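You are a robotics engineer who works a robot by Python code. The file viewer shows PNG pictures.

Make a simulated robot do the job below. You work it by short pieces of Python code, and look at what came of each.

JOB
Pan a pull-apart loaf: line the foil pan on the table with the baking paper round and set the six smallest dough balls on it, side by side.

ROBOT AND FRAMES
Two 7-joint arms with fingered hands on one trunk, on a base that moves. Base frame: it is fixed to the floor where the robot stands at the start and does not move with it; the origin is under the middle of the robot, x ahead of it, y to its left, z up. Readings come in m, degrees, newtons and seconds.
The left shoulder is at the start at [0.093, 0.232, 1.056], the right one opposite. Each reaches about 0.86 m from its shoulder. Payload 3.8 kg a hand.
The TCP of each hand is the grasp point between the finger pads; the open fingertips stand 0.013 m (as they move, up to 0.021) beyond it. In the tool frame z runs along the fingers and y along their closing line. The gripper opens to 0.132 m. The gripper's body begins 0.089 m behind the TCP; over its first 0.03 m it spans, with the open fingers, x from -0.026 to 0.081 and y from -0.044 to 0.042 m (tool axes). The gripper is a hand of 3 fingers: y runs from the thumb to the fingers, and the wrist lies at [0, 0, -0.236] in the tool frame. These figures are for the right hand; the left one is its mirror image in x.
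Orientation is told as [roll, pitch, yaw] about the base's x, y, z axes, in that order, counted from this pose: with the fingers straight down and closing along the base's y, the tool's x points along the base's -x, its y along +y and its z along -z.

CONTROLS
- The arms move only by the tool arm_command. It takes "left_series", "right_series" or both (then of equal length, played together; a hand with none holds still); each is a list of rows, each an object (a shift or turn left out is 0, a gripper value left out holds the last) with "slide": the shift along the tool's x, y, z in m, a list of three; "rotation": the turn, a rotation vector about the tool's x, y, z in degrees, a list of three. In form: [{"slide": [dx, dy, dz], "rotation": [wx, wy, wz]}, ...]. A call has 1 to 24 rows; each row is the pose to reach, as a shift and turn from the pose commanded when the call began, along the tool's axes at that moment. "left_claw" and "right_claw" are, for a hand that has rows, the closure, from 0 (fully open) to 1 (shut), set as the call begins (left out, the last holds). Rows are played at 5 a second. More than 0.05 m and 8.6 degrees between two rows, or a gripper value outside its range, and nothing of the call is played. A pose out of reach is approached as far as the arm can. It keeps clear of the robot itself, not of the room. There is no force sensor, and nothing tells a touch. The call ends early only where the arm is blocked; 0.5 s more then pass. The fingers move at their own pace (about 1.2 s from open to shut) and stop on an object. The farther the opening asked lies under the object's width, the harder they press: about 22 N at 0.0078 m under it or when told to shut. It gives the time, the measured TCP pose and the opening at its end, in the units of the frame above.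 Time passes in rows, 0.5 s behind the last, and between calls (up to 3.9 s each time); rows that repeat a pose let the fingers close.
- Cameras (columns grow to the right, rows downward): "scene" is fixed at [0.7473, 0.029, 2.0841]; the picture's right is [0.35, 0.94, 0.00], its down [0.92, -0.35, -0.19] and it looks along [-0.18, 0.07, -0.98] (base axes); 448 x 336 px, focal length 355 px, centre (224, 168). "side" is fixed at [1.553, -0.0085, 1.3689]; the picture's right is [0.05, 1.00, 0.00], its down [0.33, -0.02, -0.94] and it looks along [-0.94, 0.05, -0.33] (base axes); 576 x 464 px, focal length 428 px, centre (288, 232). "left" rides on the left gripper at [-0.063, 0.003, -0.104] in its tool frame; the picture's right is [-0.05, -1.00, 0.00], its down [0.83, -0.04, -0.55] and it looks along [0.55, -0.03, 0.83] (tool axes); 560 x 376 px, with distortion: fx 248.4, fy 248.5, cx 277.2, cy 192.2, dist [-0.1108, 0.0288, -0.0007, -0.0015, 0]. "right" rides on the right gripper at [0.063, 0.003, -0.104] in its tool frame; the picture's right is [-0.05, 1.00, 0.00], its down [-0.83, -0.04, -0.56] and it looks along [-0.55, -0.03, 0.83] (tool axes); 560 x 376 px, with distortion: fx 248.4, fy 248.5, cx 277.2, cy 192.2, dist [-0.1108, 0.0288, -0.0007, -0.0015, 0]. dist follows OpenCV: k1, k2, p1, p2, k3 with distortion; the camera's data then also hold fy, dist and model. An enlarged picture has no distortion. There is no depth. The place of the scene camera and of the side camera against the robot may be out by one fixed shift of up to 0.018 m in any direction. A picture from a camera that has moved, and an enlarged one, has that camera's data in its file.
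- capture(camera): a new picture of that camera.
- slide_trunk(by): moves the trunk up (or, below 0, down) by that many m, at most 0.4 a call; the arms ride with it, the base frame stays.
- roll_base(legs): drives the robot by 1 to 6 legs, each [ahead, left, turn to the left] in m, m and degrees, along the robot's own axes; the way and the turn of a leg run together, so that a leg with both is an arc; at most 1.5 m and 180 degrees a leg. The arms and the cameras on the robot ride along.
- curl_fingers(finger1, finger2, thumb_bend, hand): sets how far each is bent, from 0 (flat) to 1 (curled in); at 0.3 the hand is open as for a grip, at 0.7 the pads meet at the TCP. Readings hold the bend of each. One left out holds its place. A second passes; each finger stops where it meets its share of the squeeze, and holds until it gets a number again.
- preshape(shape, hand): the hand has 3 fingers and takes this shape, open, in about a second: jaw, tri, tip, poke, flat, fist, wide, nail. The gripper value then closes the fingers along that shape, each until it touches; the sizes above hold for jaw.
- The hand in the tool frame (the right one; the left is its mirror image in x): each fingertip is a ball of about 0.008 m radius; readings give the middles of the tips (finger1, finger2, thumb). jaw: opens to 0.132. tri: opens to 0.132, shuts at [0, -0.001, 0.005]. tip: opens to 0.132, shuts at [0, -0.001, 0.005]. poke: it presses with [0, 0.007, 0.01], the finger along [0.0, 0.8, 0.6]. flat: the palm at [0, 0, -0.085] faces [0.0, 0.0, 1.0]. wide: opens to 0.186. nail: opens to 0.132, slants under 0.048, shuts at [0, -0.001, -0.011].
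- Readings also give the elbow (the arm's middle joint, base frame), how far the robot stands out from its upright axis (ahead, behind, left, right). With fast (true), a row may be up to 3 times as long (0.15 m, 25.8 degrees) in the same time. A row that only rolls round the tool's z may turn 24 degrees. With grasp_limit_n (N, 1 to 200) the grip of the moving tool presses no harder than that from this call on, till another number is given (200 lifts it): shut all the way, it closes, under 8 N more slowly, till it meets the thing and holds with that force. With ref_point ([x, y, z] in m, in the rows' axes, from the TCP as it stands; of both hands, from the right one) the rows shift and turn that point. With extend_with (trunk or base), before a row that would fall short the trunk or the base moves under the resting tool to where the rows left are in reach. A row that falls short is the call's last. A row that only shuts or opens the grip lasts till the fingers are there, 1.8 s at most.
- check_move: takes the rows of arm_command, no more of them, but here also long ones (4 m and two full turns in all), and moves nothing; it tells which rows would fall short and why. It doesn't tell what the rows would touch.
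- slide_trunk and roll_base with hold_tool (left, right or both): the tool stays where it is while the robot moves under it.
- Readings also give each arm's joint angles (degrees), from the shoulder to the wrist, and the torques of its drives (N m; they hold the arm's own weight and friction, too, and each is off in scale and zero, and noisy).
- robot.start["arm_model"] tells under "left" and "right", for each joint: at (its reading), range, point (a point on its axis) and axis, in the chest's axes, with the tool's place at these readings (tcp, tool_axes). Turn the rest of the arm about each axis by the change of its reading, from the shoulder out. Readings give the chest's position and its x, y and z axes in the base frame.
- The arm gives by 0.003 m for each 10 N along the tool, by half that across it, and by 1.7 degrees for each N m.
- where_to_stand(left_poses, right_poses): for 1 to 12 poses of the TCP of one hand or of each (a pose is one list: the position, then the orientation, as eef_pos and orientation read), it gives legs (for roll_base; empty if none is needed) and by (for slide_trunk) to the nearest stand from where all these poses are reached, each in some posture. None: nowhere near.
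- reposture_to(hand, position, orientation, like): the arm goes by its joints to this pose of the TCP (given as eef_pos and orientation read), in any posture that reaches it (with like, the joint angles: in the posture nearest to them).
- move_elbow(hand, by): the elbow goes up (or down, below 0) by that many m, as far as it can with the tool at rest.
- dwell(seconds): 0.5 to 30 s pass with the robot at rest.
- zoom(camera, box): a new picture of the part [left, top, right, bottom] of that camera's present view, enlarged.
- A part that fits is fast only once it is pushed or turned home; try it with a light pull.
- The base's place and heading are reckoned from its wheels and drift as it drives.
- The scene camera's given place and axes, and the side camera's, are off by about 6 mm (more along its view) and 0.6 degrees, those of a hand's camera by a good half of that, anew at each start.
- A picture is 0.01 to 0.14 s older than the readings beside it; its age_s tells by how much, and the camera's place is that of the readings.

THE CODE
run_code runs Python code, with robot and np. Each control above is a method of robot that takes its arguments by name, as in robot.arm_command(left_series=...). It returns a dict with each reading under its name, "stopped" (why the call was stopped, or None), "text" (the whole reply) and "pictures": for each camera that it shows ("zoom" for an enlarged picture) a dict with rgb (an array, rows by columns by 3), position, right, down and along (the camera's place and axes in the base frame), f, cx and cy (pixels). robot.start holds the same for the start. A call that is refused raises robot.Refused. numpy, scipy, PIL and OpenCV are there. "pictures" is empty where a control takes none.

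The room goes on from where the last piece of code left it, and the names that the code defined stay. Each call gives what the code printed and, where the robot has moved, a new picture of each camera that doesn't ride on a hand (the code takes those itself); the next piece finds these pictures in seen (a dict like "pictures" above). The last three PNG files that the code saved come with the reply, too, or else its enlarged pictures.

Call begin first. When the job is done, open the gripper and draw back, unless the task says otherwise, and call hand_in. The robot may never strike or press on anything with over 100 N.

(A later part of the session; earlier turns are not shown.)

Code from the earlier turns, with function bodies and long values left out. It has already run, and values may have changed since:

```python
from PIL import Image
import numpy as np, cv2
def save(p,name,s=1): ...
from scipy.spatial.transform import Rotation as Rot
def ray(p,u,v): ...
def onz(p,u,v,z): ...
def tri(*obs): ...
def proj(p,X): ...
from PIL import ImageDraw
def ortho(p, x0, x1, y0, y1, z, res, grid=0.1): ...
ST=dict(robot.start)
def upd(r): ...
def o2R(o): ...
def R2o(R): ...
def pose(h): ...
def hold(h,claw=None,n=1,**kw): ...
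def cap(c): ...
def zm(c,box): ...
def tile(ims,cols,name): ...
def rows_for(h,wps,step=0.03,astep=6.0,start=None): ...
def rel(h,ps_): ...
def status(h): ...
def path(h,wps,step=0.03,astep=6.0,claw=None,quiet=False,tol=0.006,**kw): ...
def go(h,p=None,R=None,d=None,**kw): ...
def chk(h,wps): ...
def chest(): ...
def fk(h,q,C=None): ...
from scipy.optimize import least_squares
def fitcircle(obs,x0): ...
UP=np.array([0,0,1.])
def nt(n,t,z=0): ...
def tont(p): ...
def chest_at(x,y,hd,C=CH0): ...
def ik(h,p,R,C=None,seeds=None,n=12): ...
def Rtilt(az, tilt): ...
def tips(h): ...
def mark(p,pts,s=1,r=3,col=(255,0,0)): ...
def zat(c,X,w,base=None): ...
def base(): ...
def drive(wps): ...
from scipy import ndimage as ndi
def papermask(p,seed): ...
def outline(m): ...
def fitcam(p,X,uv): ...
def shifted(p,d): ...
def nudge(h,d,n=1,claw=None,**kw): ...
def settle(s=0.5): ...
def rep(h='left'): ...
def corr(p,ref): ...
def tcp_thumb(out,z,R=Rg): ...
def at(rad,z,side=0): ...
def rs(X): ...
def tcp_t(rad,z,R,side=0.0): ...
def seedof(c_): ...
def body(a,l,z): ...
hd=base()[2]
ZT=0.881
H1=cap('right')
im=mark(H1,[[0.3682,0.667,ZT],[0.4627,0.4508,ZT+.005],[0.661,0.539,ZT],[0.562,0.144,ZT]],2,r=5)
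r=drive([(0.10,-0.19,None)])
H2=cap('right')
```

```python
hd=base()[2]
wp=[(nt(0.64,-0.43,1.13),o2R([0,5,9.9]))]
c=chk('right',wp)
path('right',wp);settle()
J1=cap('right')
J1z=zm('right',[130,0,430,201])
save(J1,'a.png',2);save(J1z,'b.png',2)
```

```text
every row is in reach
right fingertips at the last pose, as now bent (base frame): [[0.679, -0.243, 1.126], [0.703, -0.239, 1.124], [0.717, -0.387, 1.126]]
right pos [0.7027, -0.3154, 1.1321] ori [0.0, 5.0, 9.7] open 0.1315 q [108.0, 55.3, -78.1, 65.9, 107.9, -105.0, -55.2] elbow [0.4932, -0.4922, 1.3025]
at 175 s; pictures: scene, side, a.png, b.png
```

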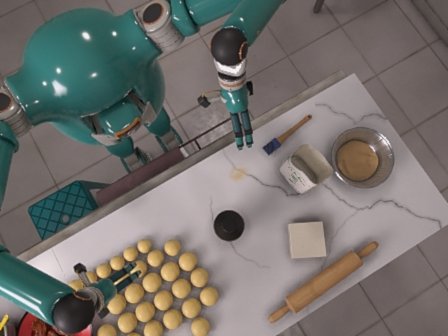

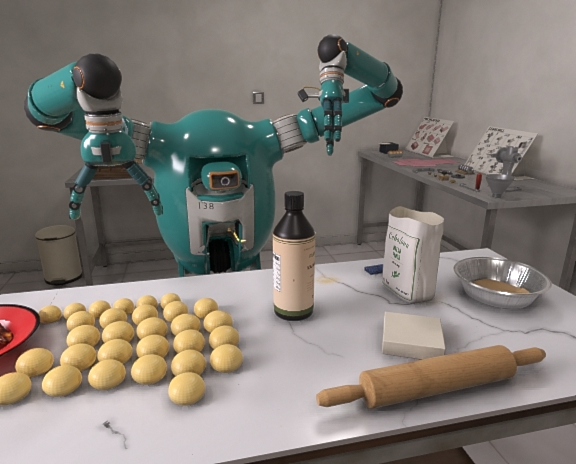

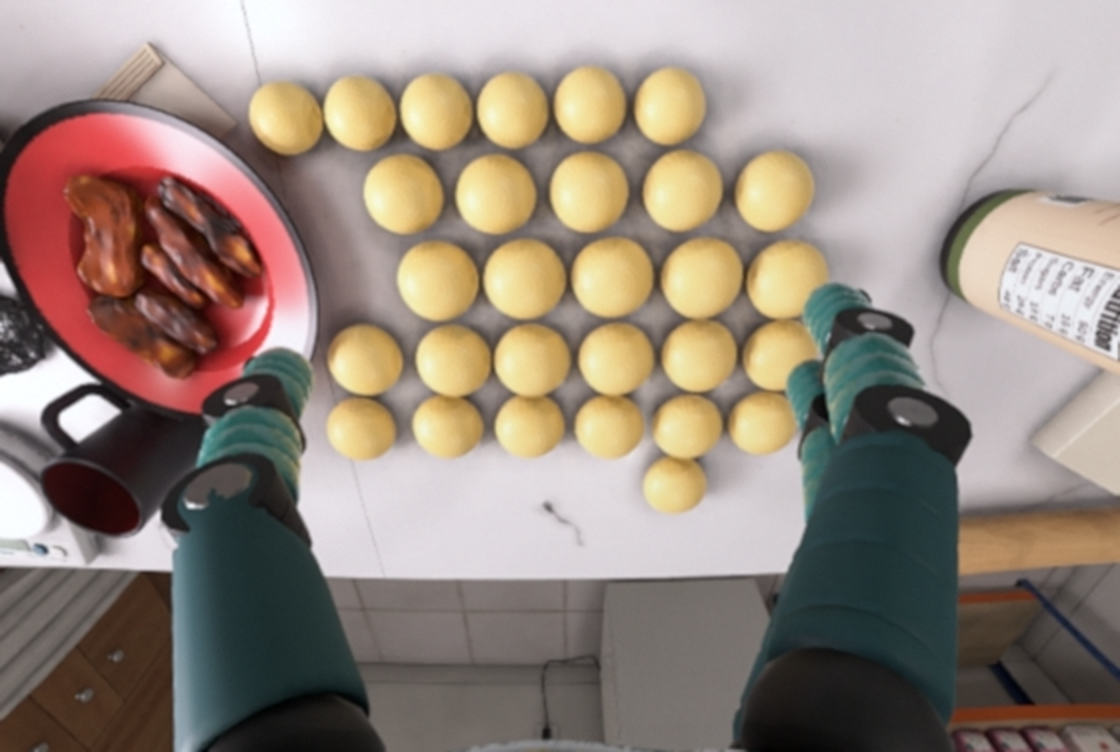

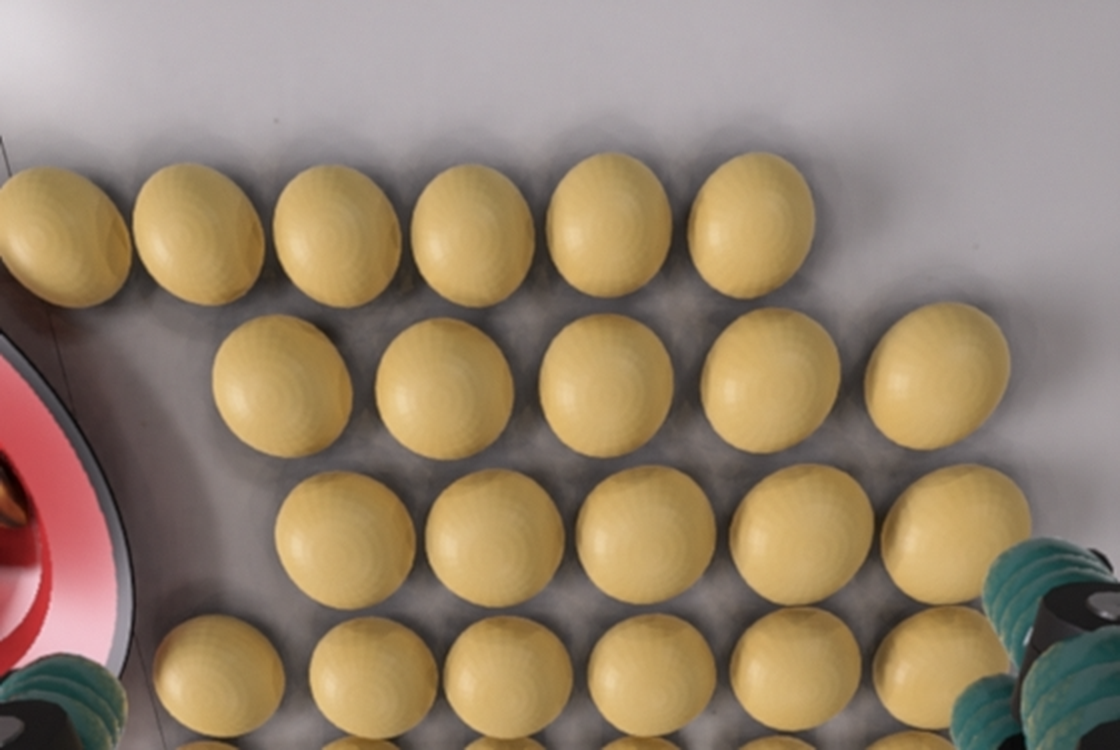

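```python
def sil(p,C,a,c,n=60):
    s=np.array([a,a,c]);O=(p['position']-C)/s;d2=O@O;ce=O/d2;r=np.sqrt(1-1/d2)
    u=np.cross(O,[0.3,0.9,0.1]);u/=np.linalg.norm(u);v=np.cross(O,u);v/=np.linalg.norm(v)
    t=np.linspace(0,2*np.pi,n,endpoint=False)
    return proj(p,C+(ce+r*(np.outer(np.cos(t),u)+np.outer(np.sin(t),v)))*s)
def yel(p):
    if '_y' not in p:
        x=p['rgb'].astype(float);p['_y']=((x[...,0]+x[...,1])/2-x[...,2])*(x[...,1]>0.6*x[...,0])*(x[...,0]>x[...,1])
    return p['_y']
def edges(p,C,a,c,w):
    Y=yel(p);S=sil(p,C,a,c);m=S.mean(0);out=[];rad=np.linalg.norm(S-m,axis=1).mean()
    for q in S:
        nrm=(q-m)/np.linalg.norm(q-m);ts=np.linspace(-w*rad,w*rad,41);P=q+np.outer(ts,nrm)
        if P.min()<1 or P[:,0].max()>Y.shape[1]-2 or P[:,1].max()>Y.shape[0]-2: continue
        v=ndi.map_coordinates(Y,[P[:,1],P[:,0]],order=1)
        hi=v[:5].mean();lo=v[20:].min() if 0 else v.min()
        if hi<35 or lo>0.3*hi: continue
        th=(hi+lo)/2*0.9;i=np.argmax(v<th)
        if i==0: continue
        t=ts[i-1]+(ts[i]-ts[i-1])*(v[i-1]-th)/(v[i-1]-v[i]);out.append(q+t*nrm)
    return np.array(out)
KC=0.82
def fitball(pics,xy,a=0.026,z0=None,free=(),k=None):
    z0=ZT if z0 is None else z0;k=k or KC
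    x=np.array([xy[0],xy[1],a,k,z0])
    idx=[0,1]+([2] if 'fixa' not in free else [])+([3] if 'k' in free else [])+([4] if 'z' in free else [])
    for w in (0.4,0.3,0.2,0.15):
        obs=[]
        for p in pics:
            e=edges(p,np.array([x[0],x[1],x[4]+x[2]*x[3]]),x[2],x[2]*x[3],w)
            if len(e): obs.append((p,np.array([ray(p,u,v)[1] for u,v in e])))
        if not obs: return None
        def f(y):
            xx=x.copy();xx[idx]=y;C=np.array([xx[0],xx[1],xx[4]+xx[2]*xx[3]]);s=np.array([xx[2],xx[2],xx[2]*xx[3]]);r=[]
            for p,D in obs:
                O=(p['position']-C)/s;Dn=D/s;Dn/=np.linalg.norm(Dn,axis=1)[:,None]
                r.append((np.linalg.norm(np.cross(O,Dn),axis=1)-1)*xx[2])
            return np.concatenate(r)
        s=least_squares(f,x[idx],loss='soft_l1',f_scale=0.0004,x_scale=0.01);x[idx]=s.x
    return x,len(s.fun),np.median(np.abs(s.fun))
px=[(670,106),(590,105),(512,111),(436,112),(360,113),(286,118),
    (775,191),(682,190),(589,192),(495,194),(403,194),
    (788,279),(702,278),(612,277),(524,279),(437,280),
    (778,355),(699,355),(616,359),(532,360),(453,360),(365,360),
    (763,422),(687,426),(609,427),(529,427),(447,427),(362,428),(674,484)]
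BALLS=[]
for i,(u,v) in enumerate(px):
    P=onz(J1,u/2,v/2,ZT+0.022)
    x,n,e=fitball([J1,J1z] if i<22 else [J1],P[:2],0.024 if i<6 else 0.028);BALLS.append(x)
    print(i,tont(x),'dia %.4f'%(2*x[2]),n,'%.4f'%e)
for i in (0,2,5,6,28): print(i,fitball([J1,J1z,H2],BALLS[i][:2],BALLS[i][2],free=('k','z')))
```

```text
0 [ 0.581 -0.36 ] dia 0.0433 120 0.0002
1 [ 0.578 -0.409] dia 0.0434 117 0.0002
2 [ 0.579 -0.456] dia 0.0432 112 0.0001
3 [ 0.576 -0.503] dia 0.0437 111 0.0002
4 [ 0.573 -0.552] dia 0.0434 106 0.0002
5 [ 0.572 -0.6  ] dia 0.0435 96 0.0003
6 [ 0.633 -0.289] dia 0.0503 120 0.0002
7 [ 0.632 -0.35 ] dia 0.0506 120 0.0003
8 [ 0.63  -0.411] dia 0.0505 120 0.0002
9 [ 0.628 -0.471] dia 0.0508 120 0.0003
10 [ 0.624 -0.532] dia 0.0505 120 0.0002
11 [ 0.694 -0.272] dia 0.0558 85 0.0002
12 [ 0.69  -0.334] dia 0.0559 105 0.0003
13 [ 0.687 -0.396] dia 0.0560 116 0.0002
14 [ 0.685 -0.457] dia 0.0559 109 0.0002
15 [ 0.683 -0.518] dia 0.0558 114 0.0002
16 [ 0.753 -0.268] dia 0.0548 74 0.0004
17 [ 0.75  -0.331] dia 0.0557 101 0.0002
18 [ 0.75  -0.394] dia 0.0559 105 0.0003
19 [ 0.748 -0.456] dia 0.0563 95 0.0003
20 [ 0.745 -0.516] dia 0.0559 93 0.0002
21 [ 0.741 -0.584] dia 0.0553 113 0.0002
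22 [ 0.815 -0.273] dia 0.0541 51 0.0002
23 [ 0.814 -0.335] dia 0.0557 42 0.0003
24 [ 0.81  -0.399] dia 0.0558 52 0.0002
25 [ 0.806 -0.463] dia 0.0559 50 0.0002
26 [ 0.803 -0.53 ] dia 0.0559 51 0.0003
27 [ 0.803 -0.603] dia 0.0554 54 0.0002
28 [ 0.875 -0.341] dia 0.0549 50 0.0002
0 (array([ 0.63373894, -0.25224696,  0.02231071,  0.96208281,  0.86691763]), 164, np.float64(0.0001897799383594001))
2 (array([ 0.64872614, -0.35067447,  0.02228152,  0.92518749,  0.8679912 ]), 145, np.float64(9.867461943426931e-05))
5 (array([ 0.66667182, -0.49826711,  0.02211721,  1.0442731 ,  0.86501102]), 138, np.float64(0.00018837410810218692))
6 (array([ 0.67433539, -0.17071181,  0.0261609 ,  0.77766835,  0.87021975]), 169, np.float64(0.00021556769948626682))
28 (array([ 0.92593515, -0.18318508,  0.02854318,  0.77851258,  0.87429759]), 98, np.float64(0.0002042053916909337))
at 175 s; pictures: none, as the robot has not moved
```

```python
path('right',[(nt(0.56,-0.42,1.02),o2R([0,0,9.9]))]);settle();J2=cap('right')
path('right',[(nt(0.49,-0.42,0.96),o2R([0,-10,9.9]))]);settle();J3=cap('right')
for i in (0,1,2,3,6,7): 
    x,n,e=fitball([J1,J2,J3],BALLS[i][:2],BALLS[i][2],free=('k','z'));print(i,tont(x),x[2:].round(4),'zc %.4f'%(x[4]+x[2]*x[3]),n,round(e,5))
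save(J3,'a.png',2)
path('right',[(nt(0.50,-0.50,1.15),o2R([0,0,-60]))]);settle();J4=cap('right');save(J4,'b.png',2)
```

```text
right pos [0.6216, -0.3168, 1.021] ori [0.0, 0.0, 10.1] open 0.1315 q [98.3, 68.8, -80.4, 103.3, 102.9, -86.0, -36.5] elbow [0.4673, -0.5714, 1.2728]
right pos [0.5552, -0.328, 0.9599] ori [-0.3, -10.1, 10.1] open 0.1315 q [90.8, 77.9, -82.4, 129.9, 84.3, -74.2, -17.9] elbow [0.4327, -0.6154, 1.2545]
0 [ 0.581 -0.355] [0.0224 0.8641 0.8671] zc 0.8865 159 0.00045
1 [ 0.578 -0.406] [0.0225 0.8829 0.8667] zc 0.8865 157 0.00036
2 [ 0.579 -0.456] [0.0224 0.8816 0.8668] zc 0.8866 139 0.00025
3 [ 0.576 -0.505] [0.0226 0.8751 0.8665] zc 0.8863 132 0.00036
6 [ 0.636 -0.282] [0.0264 0.609  0.8698] zc 0.8859 106 0.00043
7 [ 0.633 -0.346] [0.0263 0.8365 0.8662] zc 0.8882 137 0.00072
right pos [0.5775, -0.408, 1.1451] ori [-0.2, 0.2, -60.0] open 0.1315 q [108.0, 86.3, -75.3, 106.6, 114.2, -100.4, 25.1] elbow [0.3911, -0.631, 1.3168]
at 182 s; pictures: scene, side, a.png, b.png
```

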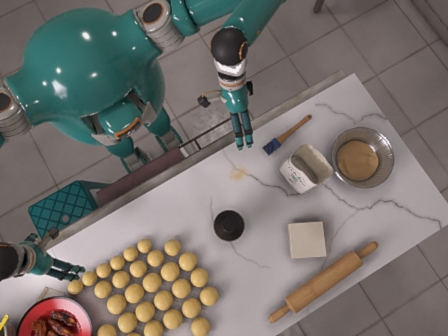

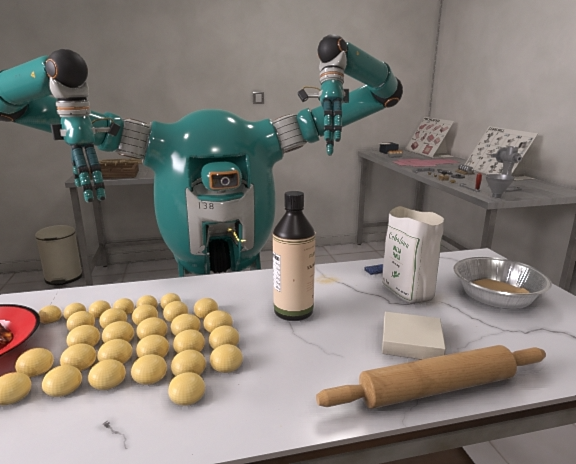

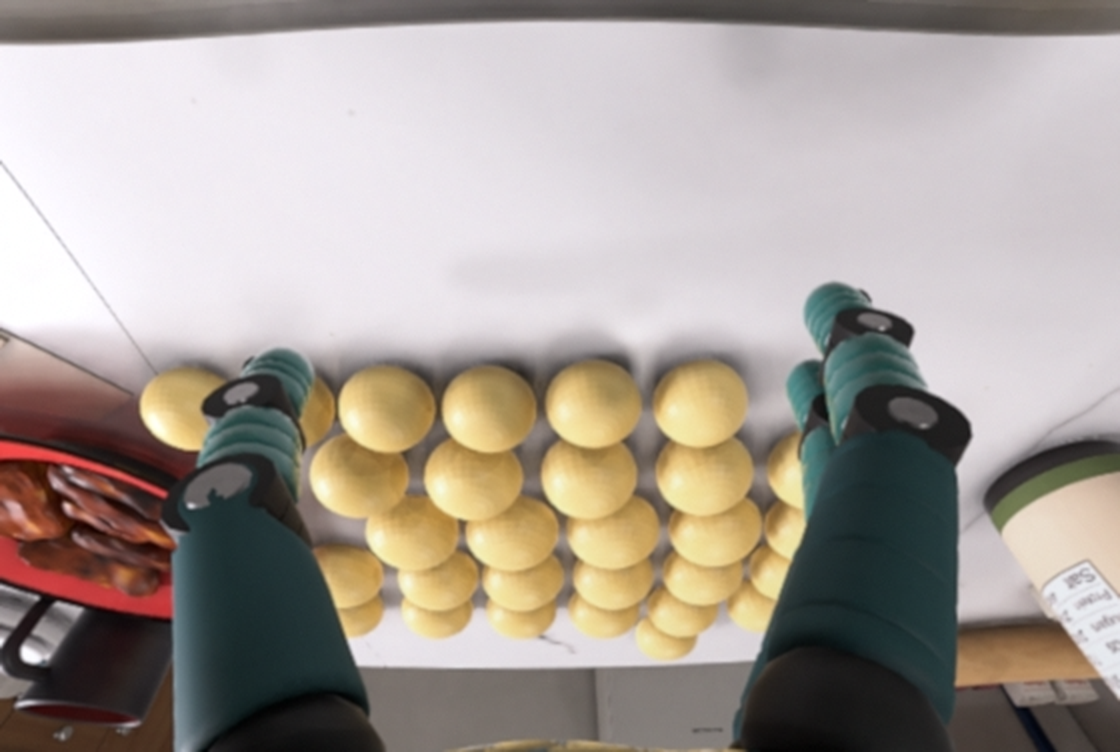

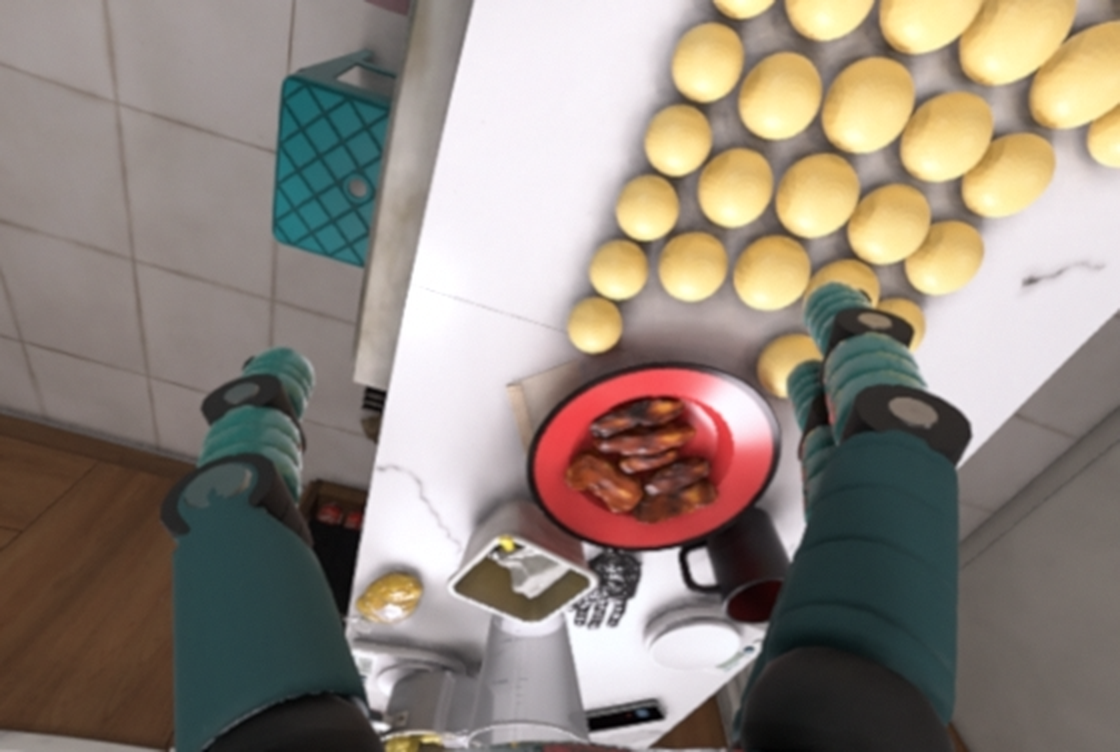

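```python
zz=zm('right',[160,265,240,330]);save(zz,'a.png',1)
Rv=o2R([0,0,9.9])
path('right',[(nt(0.52,-0.40,0.98),Rv)],claw=0.6,grasp_limit_n=12)
settle(1.0);J5=cap('right')
path('right',[(nt(0.52,-0.40,0.905),Rv)],step=0.012);settle();rep('right');J6=cap('right')
mark(J6,tips('right'),2).save('b.png')
def touch(h,maxd,stp=0.0015,thr=1.0):
    t0=np.array(ST[h+'_joint torques']);hist=[t0]
    for i in range(int(maxd/stp)):
        nudge(h,[0,0,-stp]);tq=np.array(ST[h+'_joint torques'])
        ref=np.median(hist[-4:],axis=0);d=tq-ref
        print(ST[h+'_eef_pos'][2],tips(h)[:,2].round(4),d.round(2))
        if d[0]<-thr*0.9 and np.abs(d[:4]).sum()>1.5*thr: return True
        hist.append(tq)
    return False
print(touch('right',0.027))
nudge('right',[0,0,0.03],n=3)
```

```text
right pos [0.5826, -0.3035, 0.9842] ori [-0.2, -0.2, 10.0] open 0.0521 q [94.5, 69.2, -80.2, 113.4, 98.5, -82.3, -27.5] elbow [0.4616, -0.5746, 1.2565]
right pos [0.5836, -0.3052, 0.9032] ori [-0.1, -0.1, 9.7] open 0.0521 q [87.1, 65.8, -85.0, 112.4, 89.7, -74.5, -26.0] elbow [0.4739, -0.5759, 1.2233]
[0.5836, -0.3053, 0.9035] [-0.1, -0.1, 9.7] tipz [0.8984 0.8985 0.8997] [[0.0123, 0.0347, 0.005], [-0.0127, 0.0334, 0.005], [0.0, -0.0353, 0.0039]] [13.74, 4.81, 5.81, 0.14, 0.19, -0.04, -0.02]
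0.9026 [0.8975 0.8976 0.8988] [-0.53 -0.67  0.01  0.4  -0.09  0.08  0.01]
0.9009 [0.8958 0.8959 0.8971] [-0.38 -0.56  0.19 -0.41  0.06  0.04 -0.06]
0.8997 [0.8946 0.8947 0.8959] [-0.05  0.82  0.    0.33 -0.05  0.02 -0.03]
0.8984 [0.8933 0.8934 0.8946] [-0.04  0.49 -0.05  0.03 -0.04  0.04 -0.04]
0.8965 [0.8914 0.8915 0.8927] [ 0.19 -0.36 -0.02 -0.44 -0.02 -0.02  0.03]
0.8935 [0.8884 0.8885 0.8897] [ 0.05 -0.17  0.05  0.12  0.01  0.    0.02]
0.8933 [0.8882 0.8883 0.8895] [-1.01 -0.8  -0.46 -0.39 -0.16  0.03 -0.04]
True
at 192 s; pictures: scene, side, a.png, b.png
```

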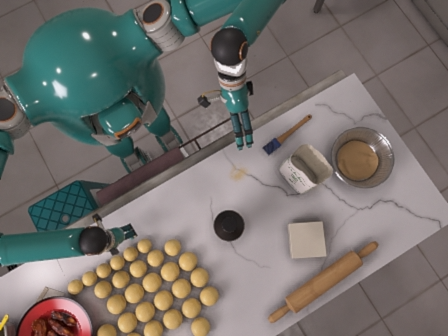

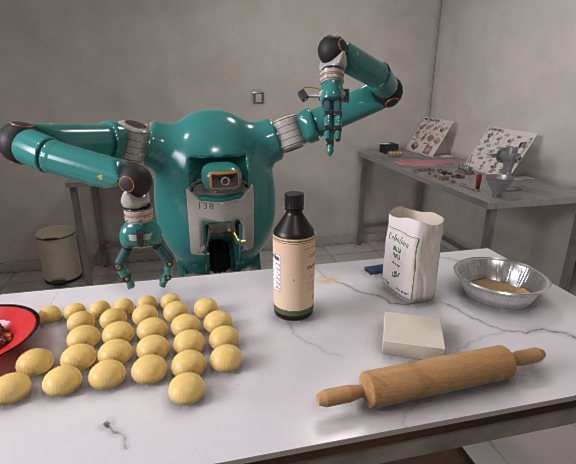

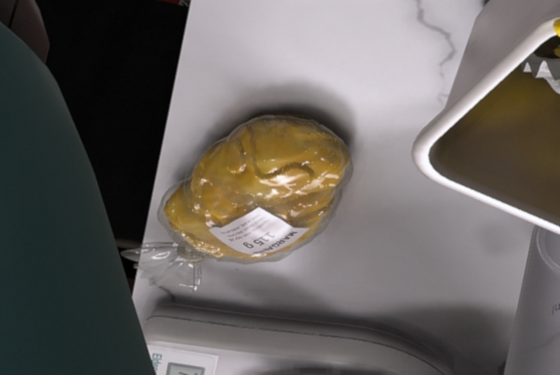

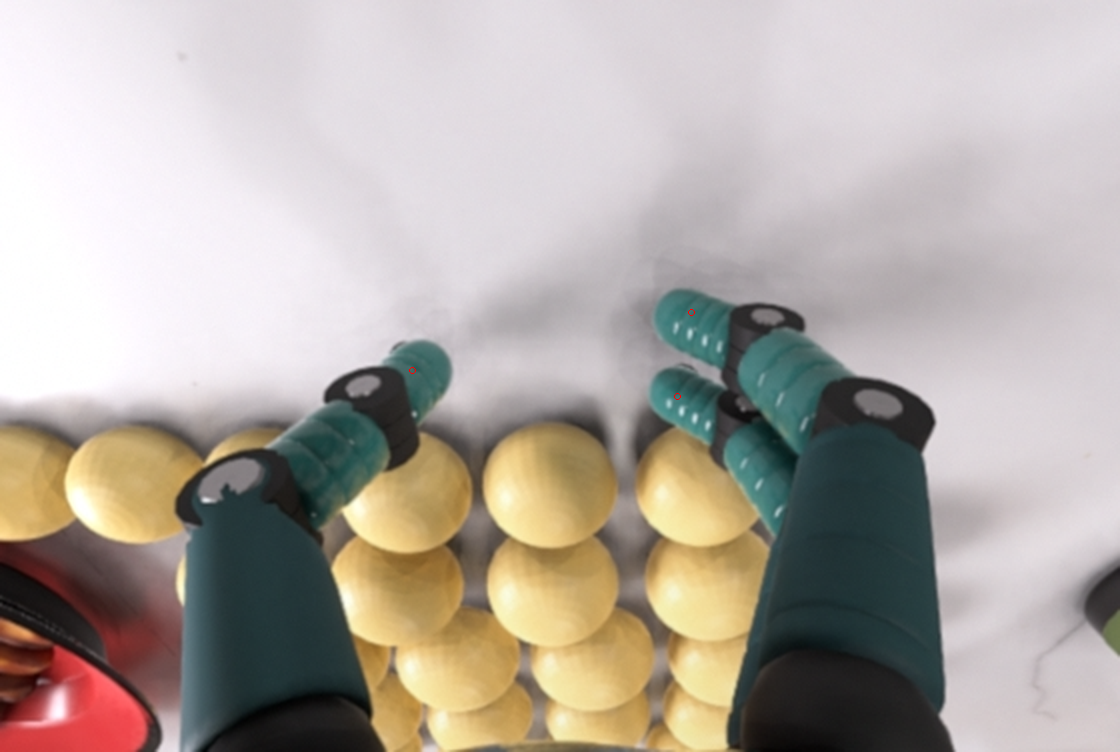

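```python
ZT=0.880
def adj(p,m):
    q={k:v for k,v in p.items()};A=np.stack([p['right'],p['down'],p['along']],1)
    q['position']=p['position']+A@m[:3];A2=A@Rot.from_rotvec(m[3:6]).as_matrix()
    q['right'],q['down'],q['along']=A2.T;return q
PICS=[H2,J1,J2,J3,J4,J5,J6]
ids=list(range(16))
# edge rays per picture and ball (camera coordinates)
OBS=[]
for pi,p in enumerate(PICS):
    for i in ids:
        b0=BALLS[i];
        r=fitball([p],b0[:2],b0[2]*1.03,z0=0.872,free=('fixa',))
        if r is None: continue
        x,n,e=r
        if n<28 or np.linalg.norm(x[:2]-b0[:2])>0.012: continue
        ed=edges(p,np.array([x[0],x[1],x[4]+x[2]*x[3]]),x[2],x[2]*x[3],0.2)
        if len(ed)<28: continue
        A=np.stack([p['right'],p['down'],p['along']],1)
        OBS.append((pi,i,np.array([ray(p,u,v)[1] for u,v in ed])@A))
print(len(OBS),[sum(o[0]==k for o in OBS) for k in range(len(PICS))])
tipsJ6=np.array([0.5836,-0.3053,0.9035])+np.array([[0.0123,0.0347,0.005],[-0.0127,0.0334,0.005],[0,-0.0353,0.0039]])@o2R([-0.1,-0.1,9.7]).T
tippx=np.array([(684,319),(676,394),(421,370)])/2
cls=[0]*6+[1]*5+[2]*5
def resid(y,parts=False):
    m=y[:6];k=y[6];aa=y[7:10];z0=y[10];xy=y[11:11+32].reshape(16,2);pp=y[43:].reshape(-1,6);r=[]
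    Q=[adj(p,m+pp[j]) for j,p in enumerate(PICS)]
    for pi,i,Dc in OBS:
        q=Q[pi];D=Dc@np.stack([q['right'],q['down'],q['along']]);a=aa[cls[i]];s=np.array([a,a,a*k]);C=np.array([*xy[i],z0+a*k])
        O=(q['position']-C)/s;Dn=D/s;Dn/=np.linalg.norm(Dn,axis=1)[:,None]
        r.append((np.linalg.norm(np.cross(O,Dn),axis=1)-1)*a/0.0015)
    r1=np.concatenate(r);r2=(proj(adj(J6,m),tipsJ6)-tippx).ravel()/2.0
    r3=np.r_[m[:3]/0.005,m[3:]/0.008,(z0-ZT)/0.001,(pp[:,:3]/0.001).ravel(),(pp[:,3:]/0.003).ravel()]
    return (r1,r2,r3) if parts else np.r_[r1,r2,r3]
y0=np.r_[np.zeros(6),0.82,0.022,0.0255,0.028,ZT,np.array([b[:2] for b in BALLS[:16]]).ravel(),np.zeros(6*len(PICS))]
s=least_squares(resid,y0,loss='soft_l1',x_scale=0.01,max_nfev=40)
y=s.x;r1,r2,r3=resid(y,True);print('mount',y[:3].round(4),np.degrees(y[3:6]).round(2),'k',y[6],'a',y[7:10],'z0',y[10]);print(np.median(np.abs(r1))*0.0015,r2.round(1));print(y[43:].reshape(-1,6).round(4))
print([tont(b).tolist() for b in y[11:43].reshape(16,2)])
```

```text
69 [13, 16, 14, 7, 11, 6, 2]
mount [-0.001  -0.001  -0.0096] [-0.53  0.2   0.3 ] k 0.8195521107102076 a [0.02248016 0.02624312 0.02885445] z0 0.8788697448268684
0.00022290653265588263 [-0.3 -0.7 -1.3  0.1  0.9  0.3]
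[[ 0.0004 -0.0011  0.0009  0.0021  0.0005 -0.0002]
 [ 0.0005 -0.0003 -0.0011  0.0084  0.0015  0.0003]
 [ 0.0001 -0.0008 -0.0026 -0.0026 -0.0014 -0.0005]
 [-0.      0.0017  0.0009 -0.0033  0.      0.0004]
 [ 0.0001  0.      0.0005  0.0015  0.0014  0.0039]
 [-0.0001  0.0003 -0.0016 -0.0024 -0.0002 -0.0004]
 [-0.0007  0.001   0.0003 -0.001  -0.0008 -0.0011]]
[[0.575, -0.355], [0.573, -0.406], [0.573, -0.455], [0.57, -0.504], [0.567, -0.553], [0.565, -0.603], [0.63, -0.282], [0.627, -0.346], [0.625, -0.409], [0.623, -0.471], [0.619, -0.533], [0.692, -0.265], [0.687, -0.329], [0.684, -0.394], [0.682, -0.456], [0.679, -0.518]]
at 192 s; pictures: none, as the robot has not moved
```

```python
MOUNT=y[:6].copy();RA=y[7:10].copy();KC=0.82
MAP=np.array([[*y[11+2*i:13+2*i],RA[cls[i]]] for i in range(16)])
def capR(): return adj(cap('right'),MOUNT)
# finger chains (y,z) by tip offset
THM={0.075:[(-.033,-.0925),(-.060,-.0488),(-.0724,-.016),(-.075,.004)],0.035:[(-.033,-.0925),(-.059,-.048),(-.0432,-.016),(-.035,.0042)],0.0215:[(-.033,-.0925),(-.052,-.0447),(-.032,-.0146),(-.0215,.004)]}
FNG={0.075:[(.029,-.093),(.059,-.0498),(.072,-.016),(.075,.005)],0.035:[(.029,-.093),(.055,-.0472),(.0493,-.0116),(.035,.005)],0.0215:[(.029,-.093),(.0477,-.043),(.037,-.009),(.0215,.005)]}
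def chain(T_,w):
    ks=sorted(T_);A=np.array([T_[k] for k in ks]);return np.array([[np.interp(w,ks,A[:,j,c]) for c in(0,1)] for j in range(4)])
def spheres(wt,wf):
    out=[]
    for x,ch,rr in ((0,chain(THM,wt),(.011,.011,.010,.0085)),(.012,chain(FNG,wf),(.009,.009,.0087,.008)),(-.012,chain(FNG,wf),(.009,.009,.0087,.008))):
        for j in (0,1,2):
            for f in (0,.33,.67): out.append([x,*(ch[j]*(1-f)+ch[j+1]*f),rr[j]*(1-f)+rr[j+1]*f])
        out.append([x,*ch[3],rr[3]])
        d=ch[3]-ch[2];d/=np.linalg.norm(d);o=np.array([d[1],-d[0]])*(1 if x else -1)
        out.append([x,*(ch[3]+o*0.0065+d*0.002),0.0045])
    return np.array(out)
_t=np.linspace(-np.pi/2,np.pi/2,61)
def sdist(P,b,z0=None):
    z0=ZT if z0 is None else z0
    a=b[2];c=a*KC;rho=np.hypot(P[:,0]-b[0],P[:,1]-b[1]);z=P[:,2]-z0-c
    d=np.hypot(rho[:,None]-a*np.cos(_t),z[:,None]-c*np.sin(_t)).min(1)
    return np.where((rho/a)**2+(z/c)**2<1,-d,d)
def Rgrip(psi,phi=0,chi=0):
    # psi: azimuth of tool y (thumb->fingers); phi: lean about tool x; chi: lean about tool y
    return o2R([0,0,psi-90])@Rot.from_euler('xy',[phi,chi],degrees=True).as_matrix()
WT,WF=0.031,0.0281   # tip offsets at contact
def tcp_for(b,R,z0=None,dz=0.0):
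    z0=ZT if z0 is None else z0
    return np.array([b[0],b[1],z0+b[2]*KC+dz])-R@np.array([0,(WT-WF)/2,0.0045])
def clear_pick(i,others,psi,phi,chi=0,gt=0.003,gf=0.004,dz=-0.001,M=None):
    M=MAP if M is None else M
    R=Rgrip(psi,phi,chi);p=tcp_for(M[i],R,dz=dz);w0=(WT+WF)/2
    S=spheres(w0+gt,w0+gf);best=1
    P=np.concatenate([p+S[:,:3]@R.T-R[:,2]*u for u in (0,0.006,0.012,0.02)]);rr=np.tile(S[:,3],4)
    for j in others:
        if np.hypot(*(M[j,:2]-M[i,:2]))<0.11: best=min(best,(sdist(P,M[j])-rr).min())
    return min(best,(P[:,2]-rr-ZT).min()+0.001)
for i in range(6):
  for nm,oth in (('left gone',range(i+1,16)),('right gone',[j for j in range(16) if j<i or j>5]),('both gone',range(6,16))):
    res=[(clear_pick(i,oth,psi+9.9,phi),psi,phi) for psi in range(-180,180,5) for phi in (-12,-6,0,6,12)]
    res.sort(reverse=True);print(i,nm,[(round(c*1000,1),a,b_) for c,a,b_ in res[:3]],'phi0',[(round(c*1000,1),a) for c,a,b_ in res if b_==0][:2])
```

```text
0 left gone [(np.float64(3.1), 140, 6), (np.float64(3.1), 145, 6), (np.float64(2.7), 130, 6)] phi0 [(np.float64(1.1), 145), (np.float64(0.2), 125)]
0 right gone [(np.float64(7.6), 105, 0), (np.float64(7.6), 100, 0), (np.float64(7.6), 95, 0)] phi0 [(np.float64(7.6), 105), (np.float64(7.6), 100)]
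0 both gone [(np.float64(7.6), 105, 0), (np.float64(7.6), 100, 0), (np.float64(7.6), 95, 0)] phi0 [(np.float64(7.6), 105), (np.float64(7.6), 100)]
1 left gone [(np.float64(1.1), 135, 6), (np.float64(0.6), 130, 6), (np.float64(0.4), 135, 0)] phi0 [(np.float64(0.4), 135), (np.float64(0.4), 130)]
1 right gone [(np.float64(3.4), -135, 6), (np.float64(3.1), -135, 0), (np.float64(2.5), -135, -6)] phi0 [(np.float64(3.1), -135), (np.float64(0.9), -140)]
1 both gone [(np.float64(7.6), 120, 0), (np.float64(7.6), 115, 0), (np.float64(7.6), 110, 0)] phi0 [(np.float64(7.6), 120), (np.float64(7.6), 115)]
2 left gone [(np.float64(1.1), -155, 6), (np.float64(0.9), 45, -12), (np.float64(0.4), -155, 12)] phi0 [(np.float64(-0.2), -155), (np.float64(-1.9), -150)]
2 right gone [(np.float64(1.1), -155, 6), (np.float64(1.0), -150, 6), (np.float64(0.4), -130, 12)] phi0 [(np.float64(-0.2), -155), (np.float64(-1.9), -150)]
2 both gone [(np.float64(7.6), 105, 0), (np.float64(7.6), 100, 0), (np.float64(7.6), 95, 0)] phi0 [(np.float64(7.6), 105), (np.float64(7.6), 100)]
3 left gone [(np.float64(0.4), -175, 12), (np.float64(0.1), -175, 6), (np.float64(-0.9), -170, 12)] phi0 [(np.float64(-1.5), -175), (np.float64(-3.6), -180)]
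3 right gone [(np.float64(0.4), -175, 12), (np.float64(0.1), -175, 6), (np.float64(-0.9), -170, 12)] phi0 [(np.float64(-1.5), -175), (np.float64(-3.6), -180)]
3 both gone [(np.float64(7.6), 100, 0), (np.float64(7.6), 95, 0), (np.float64(7.6), -100, 0)] phi0 [(np.float64(7.6), 100), (np.float64(7.6), 95)]
4 left gone [(np.float64(7.6), 150, 0), (np.float64(7.6), 145, 0), (np.float64(7.6), 140, 0)] phi0 [(np.float64(7.6), 150), (np.float64(7.6), 145)]
4 right gone [(np.float64(6.1), -45, 0), (np.float64(5.8), -45, -6), (np.float64(5.3), 155, 0)] phi0 [(np.float64(6.1), -45), (np.float64(5.3), 155)]
4 both gone [(np.float64(7.6), 150, 0), (np.float64(7.6), 145, 0), (np.float64(7.6), 140, 0)] phi0 [(np.float64(7.6), 150), (np.float64(7.6), 145)]
5 left gone [(np.float64(7.6), 175, 0), (np.float64(7.6), 170, 0), (np.float64(7.6), 165, 0)] phi0 [(np.float64(7.6), 175), (np.float64(7.6), 170)]
5 right gone [(np.float64(7.6), 175, 0), (np.float64(7.6), 170, 0), (np.float64(7.6), 165, 0)] phi0 [(np.float64(7.6), 175), (np.float64(7.6), 170)]
5 both gone [(np.float64(7.6), 175, 0), (np.float64(7.6), 170, 0), (np.float64(7.6), 165, 0)] phi0 [(np.float64(7.6), 175), (np.float64(7.6), 170)]
at 192 s; pictures: none, as the robot has not moved
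```

```python
ZP=0.884
def wall_clear(P,rr,c):
    rho=np.hypot(P[:,0]-c[0],P[:,1]-c[1]);h=P[:,2]-ZP
    a=np.array([0.069,0]);b_=np.array([0.095,0.054]);d=b_-a
    t=np.clip(((rho-a[0])*d[0]+h*d[1])/(d@d),0,1);dist=np.hypot(rho-a[0]-t*d[0],h-t*d[1])
    out=(h<0.054)&(rho>0.069+0.026*h/0.054)
    return (np.where(out,-dist,dist)-rr).min()
def clear_place(xy,placed,psi,phi=0,chi=0,c=(0,0),g=0.004,dz=0.0):
    R=Rgrip(psi,phi,chi);b=np.array([xy[0],xy[1],RA[0]]);p=tcp_for(b,R,z0=ZP,dz=dz);w0=(WT+WF)/2
    S=spheres(w0+g,w0+g)
    P=np.concatenate([p+S[:,:3]@R.T+UP*u for u in (0,0.008,0.016)]);rr=np.tile(S[:,3],3)
    best=wall_clear(P,rr,c)
    for q in placed: best=min(best,(sdist(P,[q[0],q[1],RA[0]],ZP)-rr).min())
    return best
def pol(r,a): return np.array([r*np.cos(np.radians(a)),r*np.sin(np.radians(a))])
for angs in ([0,72,144,216,288],[0,68,136,204,282],[0,66,132,198,279]):
    placed=[np.zeros(2)]
    for a in angs:
        q=pol(0.0475,a);res=[(clear_place(q,placed,a+d),d) for d in range(-180,180,3)];res.sort(reverse=True)
        pos=[r_ for r_ in res if r_[1]>0][0];neg=[r_ for r_ in res if r_[1]<0][0]
        print(angs[1],a,'%.1f @%d'%(pos[0]*1000,pos[1]),'%.1f @%d'%(neg[0]*1000,neg[1]));placed.append(q)
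```

```text
72 0 3.7 @99 3.7 @-99
72 72 3.7 @99 -3.7 @-81
72 144 3.7 @99 -3.7 @-81
72 216 3.7 @99 -3.7 @-81
72 288 -3.7 @81 -3.7 @-81
68 0 3.7 @99 3.7 @-99
68 68 3.7 @99 -4.9 @-78
68 136 3.7 @99 -4.9 @-78
68 204 3.7 @99 -4.9 @-78
68 282 -1.1 @87 -1.1 @-87
66 0 3.7 @99 3.7 @-99
66 66 3.7 @99 -5.4 @-78
66 132 3.7 @99 -5.4 @-78
66 198 3.7 @99 -5.4 @-78
66 279 -0.4 @90 -0.4 @-90
at 192 s; pictures: none, as the robot has not moved
```

```python
j1,j4=adj(J1,MOUNT),adj(J4,MOUNT)
pr1=np.array([(100,99),(180,122),(250,175),(300,250),(319,320),(20,145)])/2
pr4=np.array([(527,475),(560,405),(620,370),(680,362),(750,385),(781,445),(740,520),(640,551),(560,535)])/2
PL,e=fitcircle([(j1,pr1),(j4,pr4)],[0.78,-0.58,0.92,0.1]);print(PL,tont(PL),e)
def plate_clear(P,rr):
    rho=np.hypot(P[:,0]-PL[0],P[:,1]-PL[1]);return (np.hypot(np.maximum(rho-PL[3],0),np.maximum(P[:,2]-PL[2],0))-rr).min()
def search(i,oth,psis,M=None):
    M=MAP if M is None else M;res=[]
    for psi in psis:
        for phi in (-10,-5,0,5,10):
            c=clear_pick(i,oth,psi+9.9,phi,gt=0.0025,M=M)
            R=Rgrip(psi+9.9,phi);p=tcp_for(M[i],R);S=spheres(.034,.034)
            c=min(c,plate_clear(p+S[:,:3]@R.T,S[:,3])-0.003)
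            res.append((round(float(c)*1000-abs(phi)*0.03,1),psi,phi))
    res.sort(reverse=True);return res
left=list(range(16))
for i in (4,5,0,2,1,3):
    left.remove(i);res=search(i,left,range(-100,220,3));print(i,res[:4],'| <=170:',[r_ for r_ in res if r_[1]<=170][:3])
for psi in (155,205):
    R=Rgrip(psi+9.9);print(psi,[q.round(0) for q in ik('right',tcp_for(MAP[2],R),R,seeds=[np.array(ST['right_joint angles'])])])
```

```text
[ 0.7904 -0.6094  0.9025  0.1259] [ 0.674 -0.736] [ 0.0035  0.0013 -0.0013 -0.0027 -0.0006 -0.0051 -0.001  -0.0012  0.001
  0.0017  0.0013 -0.0006  0.0013 -0.0028  0.0051]
4 [(5.3, 155, 0), (5.0, 155, -5), (4.9, 152, 0), (4.7, 152, -5)] | <=170: [(5.3, 155, 0), (5.0, 155, -5), (4.9, 152, 0)]
5 [(7.6, 218, 0), (7.6, 215, 0), (7.6, 212, 0), (7.6, 209, 0)] | <=170: [(7.6, 170, 0), (7.6, 86, 0), (7.6, 83, 0)]
0 [(3.2, 143, 5), (2.7, 140, 5), (2.5, 128, 5), (2.4, 137, 5)] | <=170: [(3.2, 143, 5), (2.7, 140, 5), (2.5, 128, 5)]
2 [(1.0, 206, 5), (0.8, 206, 10), (-0.1, 203, 10), (-0.3, 206, 0)] | <=170: [(-3.4, 38, -10), (-3.6, 38, -5), (-4.6, 35, -5)]
1 [(7.6, 122, 0), (7.6, 119, 0), (7.6, 116, 0), (7.6, 113, 0)] | <=170: [(7.6, 122, 0), (7.6, 119, 0), (7.6, 116, 0)]
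3 [(7.6, 98, 0), (7.6, 95, 0), (7.6, 92, 0), (7.6, -100, 0)] | <=170: [(7.6, 98, 0), (7.6, 95, 0), (7.6, 92, 0)]
155 [array([  85.,   67.,  -83.,   99.,   93.,  -75., -106.])]
205 [array([  84.,   67.,  -82.,   99.,   92.,  -76., -156.])]
at 192 s; pictures: none, as the robot has not moved
```

```python
def refit(pic,M,idx):
    out={}
    for j in idx:
        r=fitball([pic],M[j,:2],M[j,2],z0=ZT,free=('fixa',))
        if r is not None and r[1]>=18: out[j]=(r[0][:2],r[1],r[2])
    return out
def overlay(pic,balls,s=1,z0=None):
    z0=ZT if z0 is None else z0
    im=Image.fromarray(pic['rgb'].astype(np.uint8))
    if s!=1: im=im.resize((int(im.width*s),int(im.height*s)),Image.LANCZOS)
    d=ImageDraw.Draw(im)
    for b in balls:
        C=np.array([b[0],b[1],z0+b[2]*KC])
        if (C-pic['position'])@pic['along']<0.5*np.linalg.norm(C-pic['position']): continue
        for u,v in (sil(pic,C,b[2],b[2]*KC,40)+0.0)*s: d.ellipse([u-1,v-1,u+1,v+1],fill=(255,0,0))
    return im
def aim(i,R,up,off=(0,0),show=None):
    # look, update ball i, return the shift to the pose 'up' above the grasp
    settle(0.5);pic=capR();f=refit(pic,MAP,[i])
    if i not in f: raise RuntimeError('ball not found')
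    xy,n,e=f[i];print('ball',i,'moved by',(xy-MAP[i,:2]).round(4),n,round(e,5));MAP[i,:2]=xy
    p,Rm=pose('right');tg=tcp_for(MAP[i],Rm,dz=-0.001)-Rm[:,2]*up+Rm@np.array([off[0],off[1],0])
    if show: overlay(pic,[MAP[i]],2).save(show)
    return tg-p
CUR=4;Rp=Rgrip(155+9.9);g=tcp_for(MAP[CUR],Rp,dz=-0.001)
path('right',[(pose('right')[0]+[0,0,0.05],None),(g+[0,0,0.09],Rp),(g+[0,0,0.055],Rp)],claw=0.6,step=0.025)
d=aim(CUR,Rp,0.028,show='a.png');print(d.round(4))
nudge('right',d,n=4)
d=aim(CUR,Rp,0.028,show='b.png');print(d.round(4))
```

```text
right pos [0.6538, -0.4472, 0.9565] ori [0.3, -0.3, 75.2] open 0.0521 q [84.9, 80.3, -79.2, 97.4, 98.5, -79.9, -121.4] elbow [0.424, -0.6299, 1.2372]
ball 4 moved by [ 0.0014 -0.0004] 56 0.00039
[ 0.0028 -0.0013 -0.0264]
ball 4 moved by [ 0.0007 -0.001 ] 54 0.00048
[ 0.0014 -0.0016  0.0009]
at 198 s; pictures: scene, side, a.png, b.png
```

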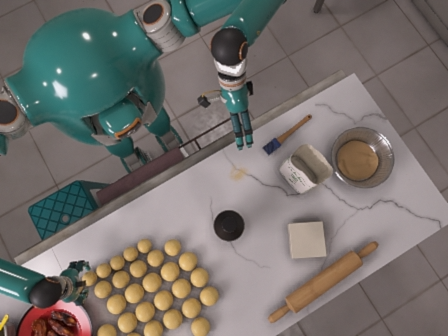

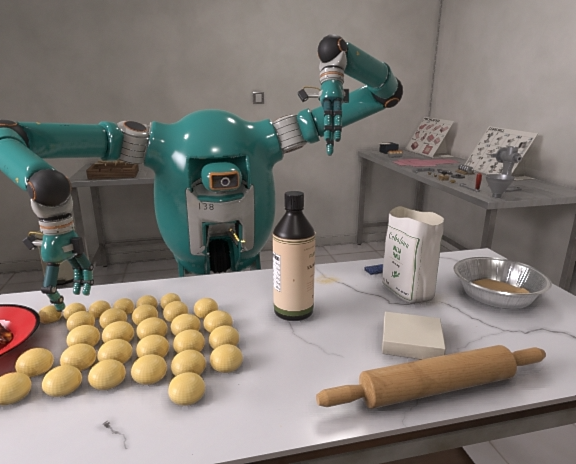

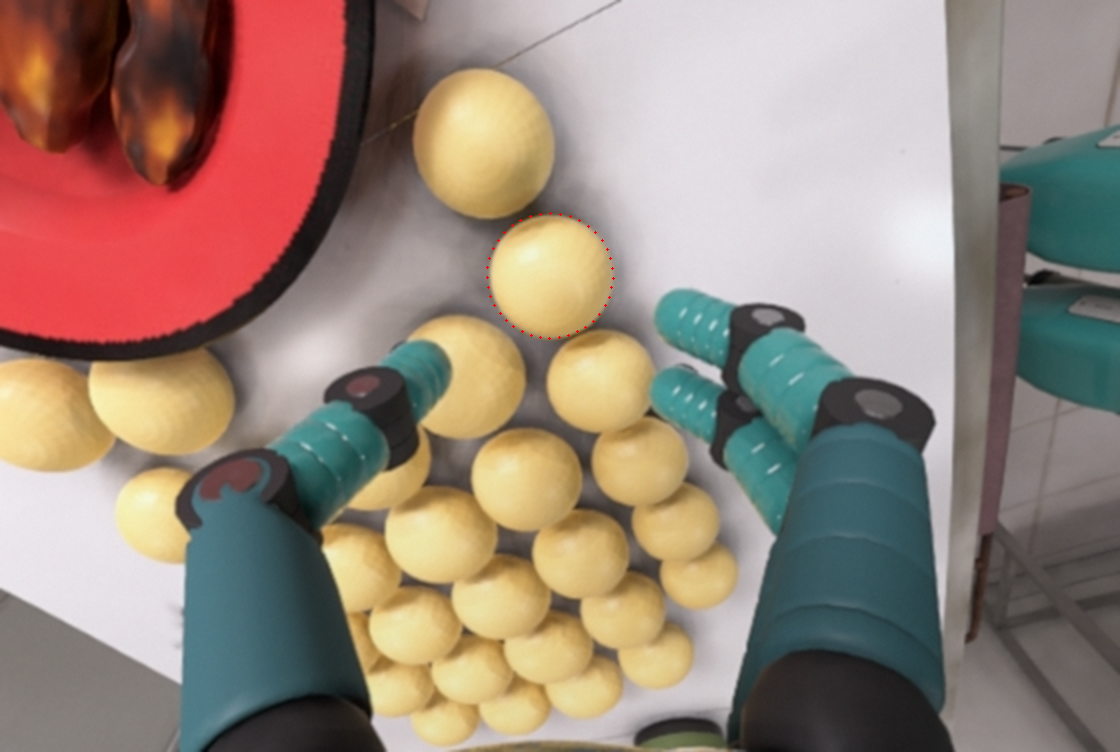

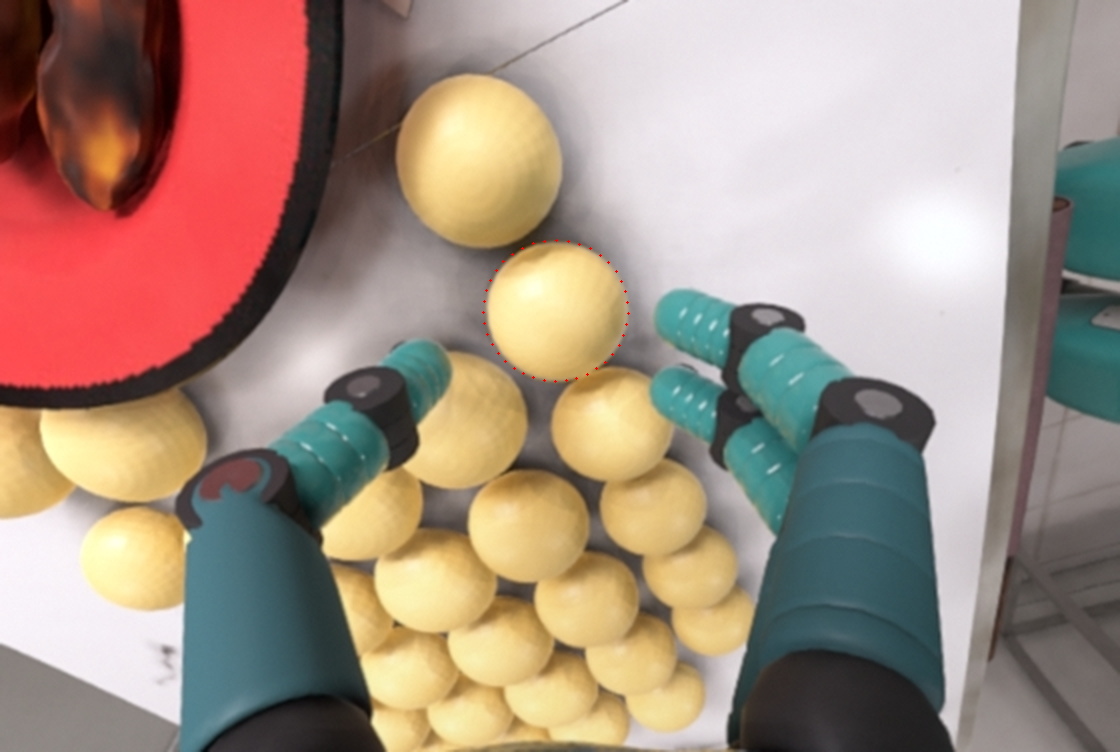

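```python
nudge('right',d*[1,1,0]);nudge('right',[0,0,d[2]-0.028],n=6);rep('right')
K1=capR()
def close_on(force=4):
    hold('right',1.0,n=3,grasp_limit_n=force)
    for i in range(6):
        o=ST['right_opening'];settle(0.6)
        if abs(ST['right_opening']-o)<0.0006: break
    print('opening',ST['right_opening'],ST['right_fingertips'],ST['right_bend'])
close_on();K2=capR()
nudge('right',[0,0,0.03],n=6);settle();K3=capR();print(ST['right_opening'])
tile([K1,K2,K3,zat('side',[0.72,-0.42,0.92],110)],2,'a.png')
```

```text
[0.6569, -0.4477, 0.9022] [0.2, -0.3, 75.2] tipz [0.8973 0.8974 0.8982] [[0.0123, 0.0347, 0.005], [-0.0127, 0.0334, 0.005], [0.0, -0.0353, 0.0039]] [12.31, 6.52, 6.08, 0.0, 0.09, 0.05, 0.01]
opening 0.0135 [[0.0118, 0.0061, 0.006], [-0.0113, 0.0131, 0.0052], [0.0006, -0.0218, 0.0046]] [0.7, 0.67, 0.62]
0.0127
at 206 s; pictures: scene, side, a.png
```

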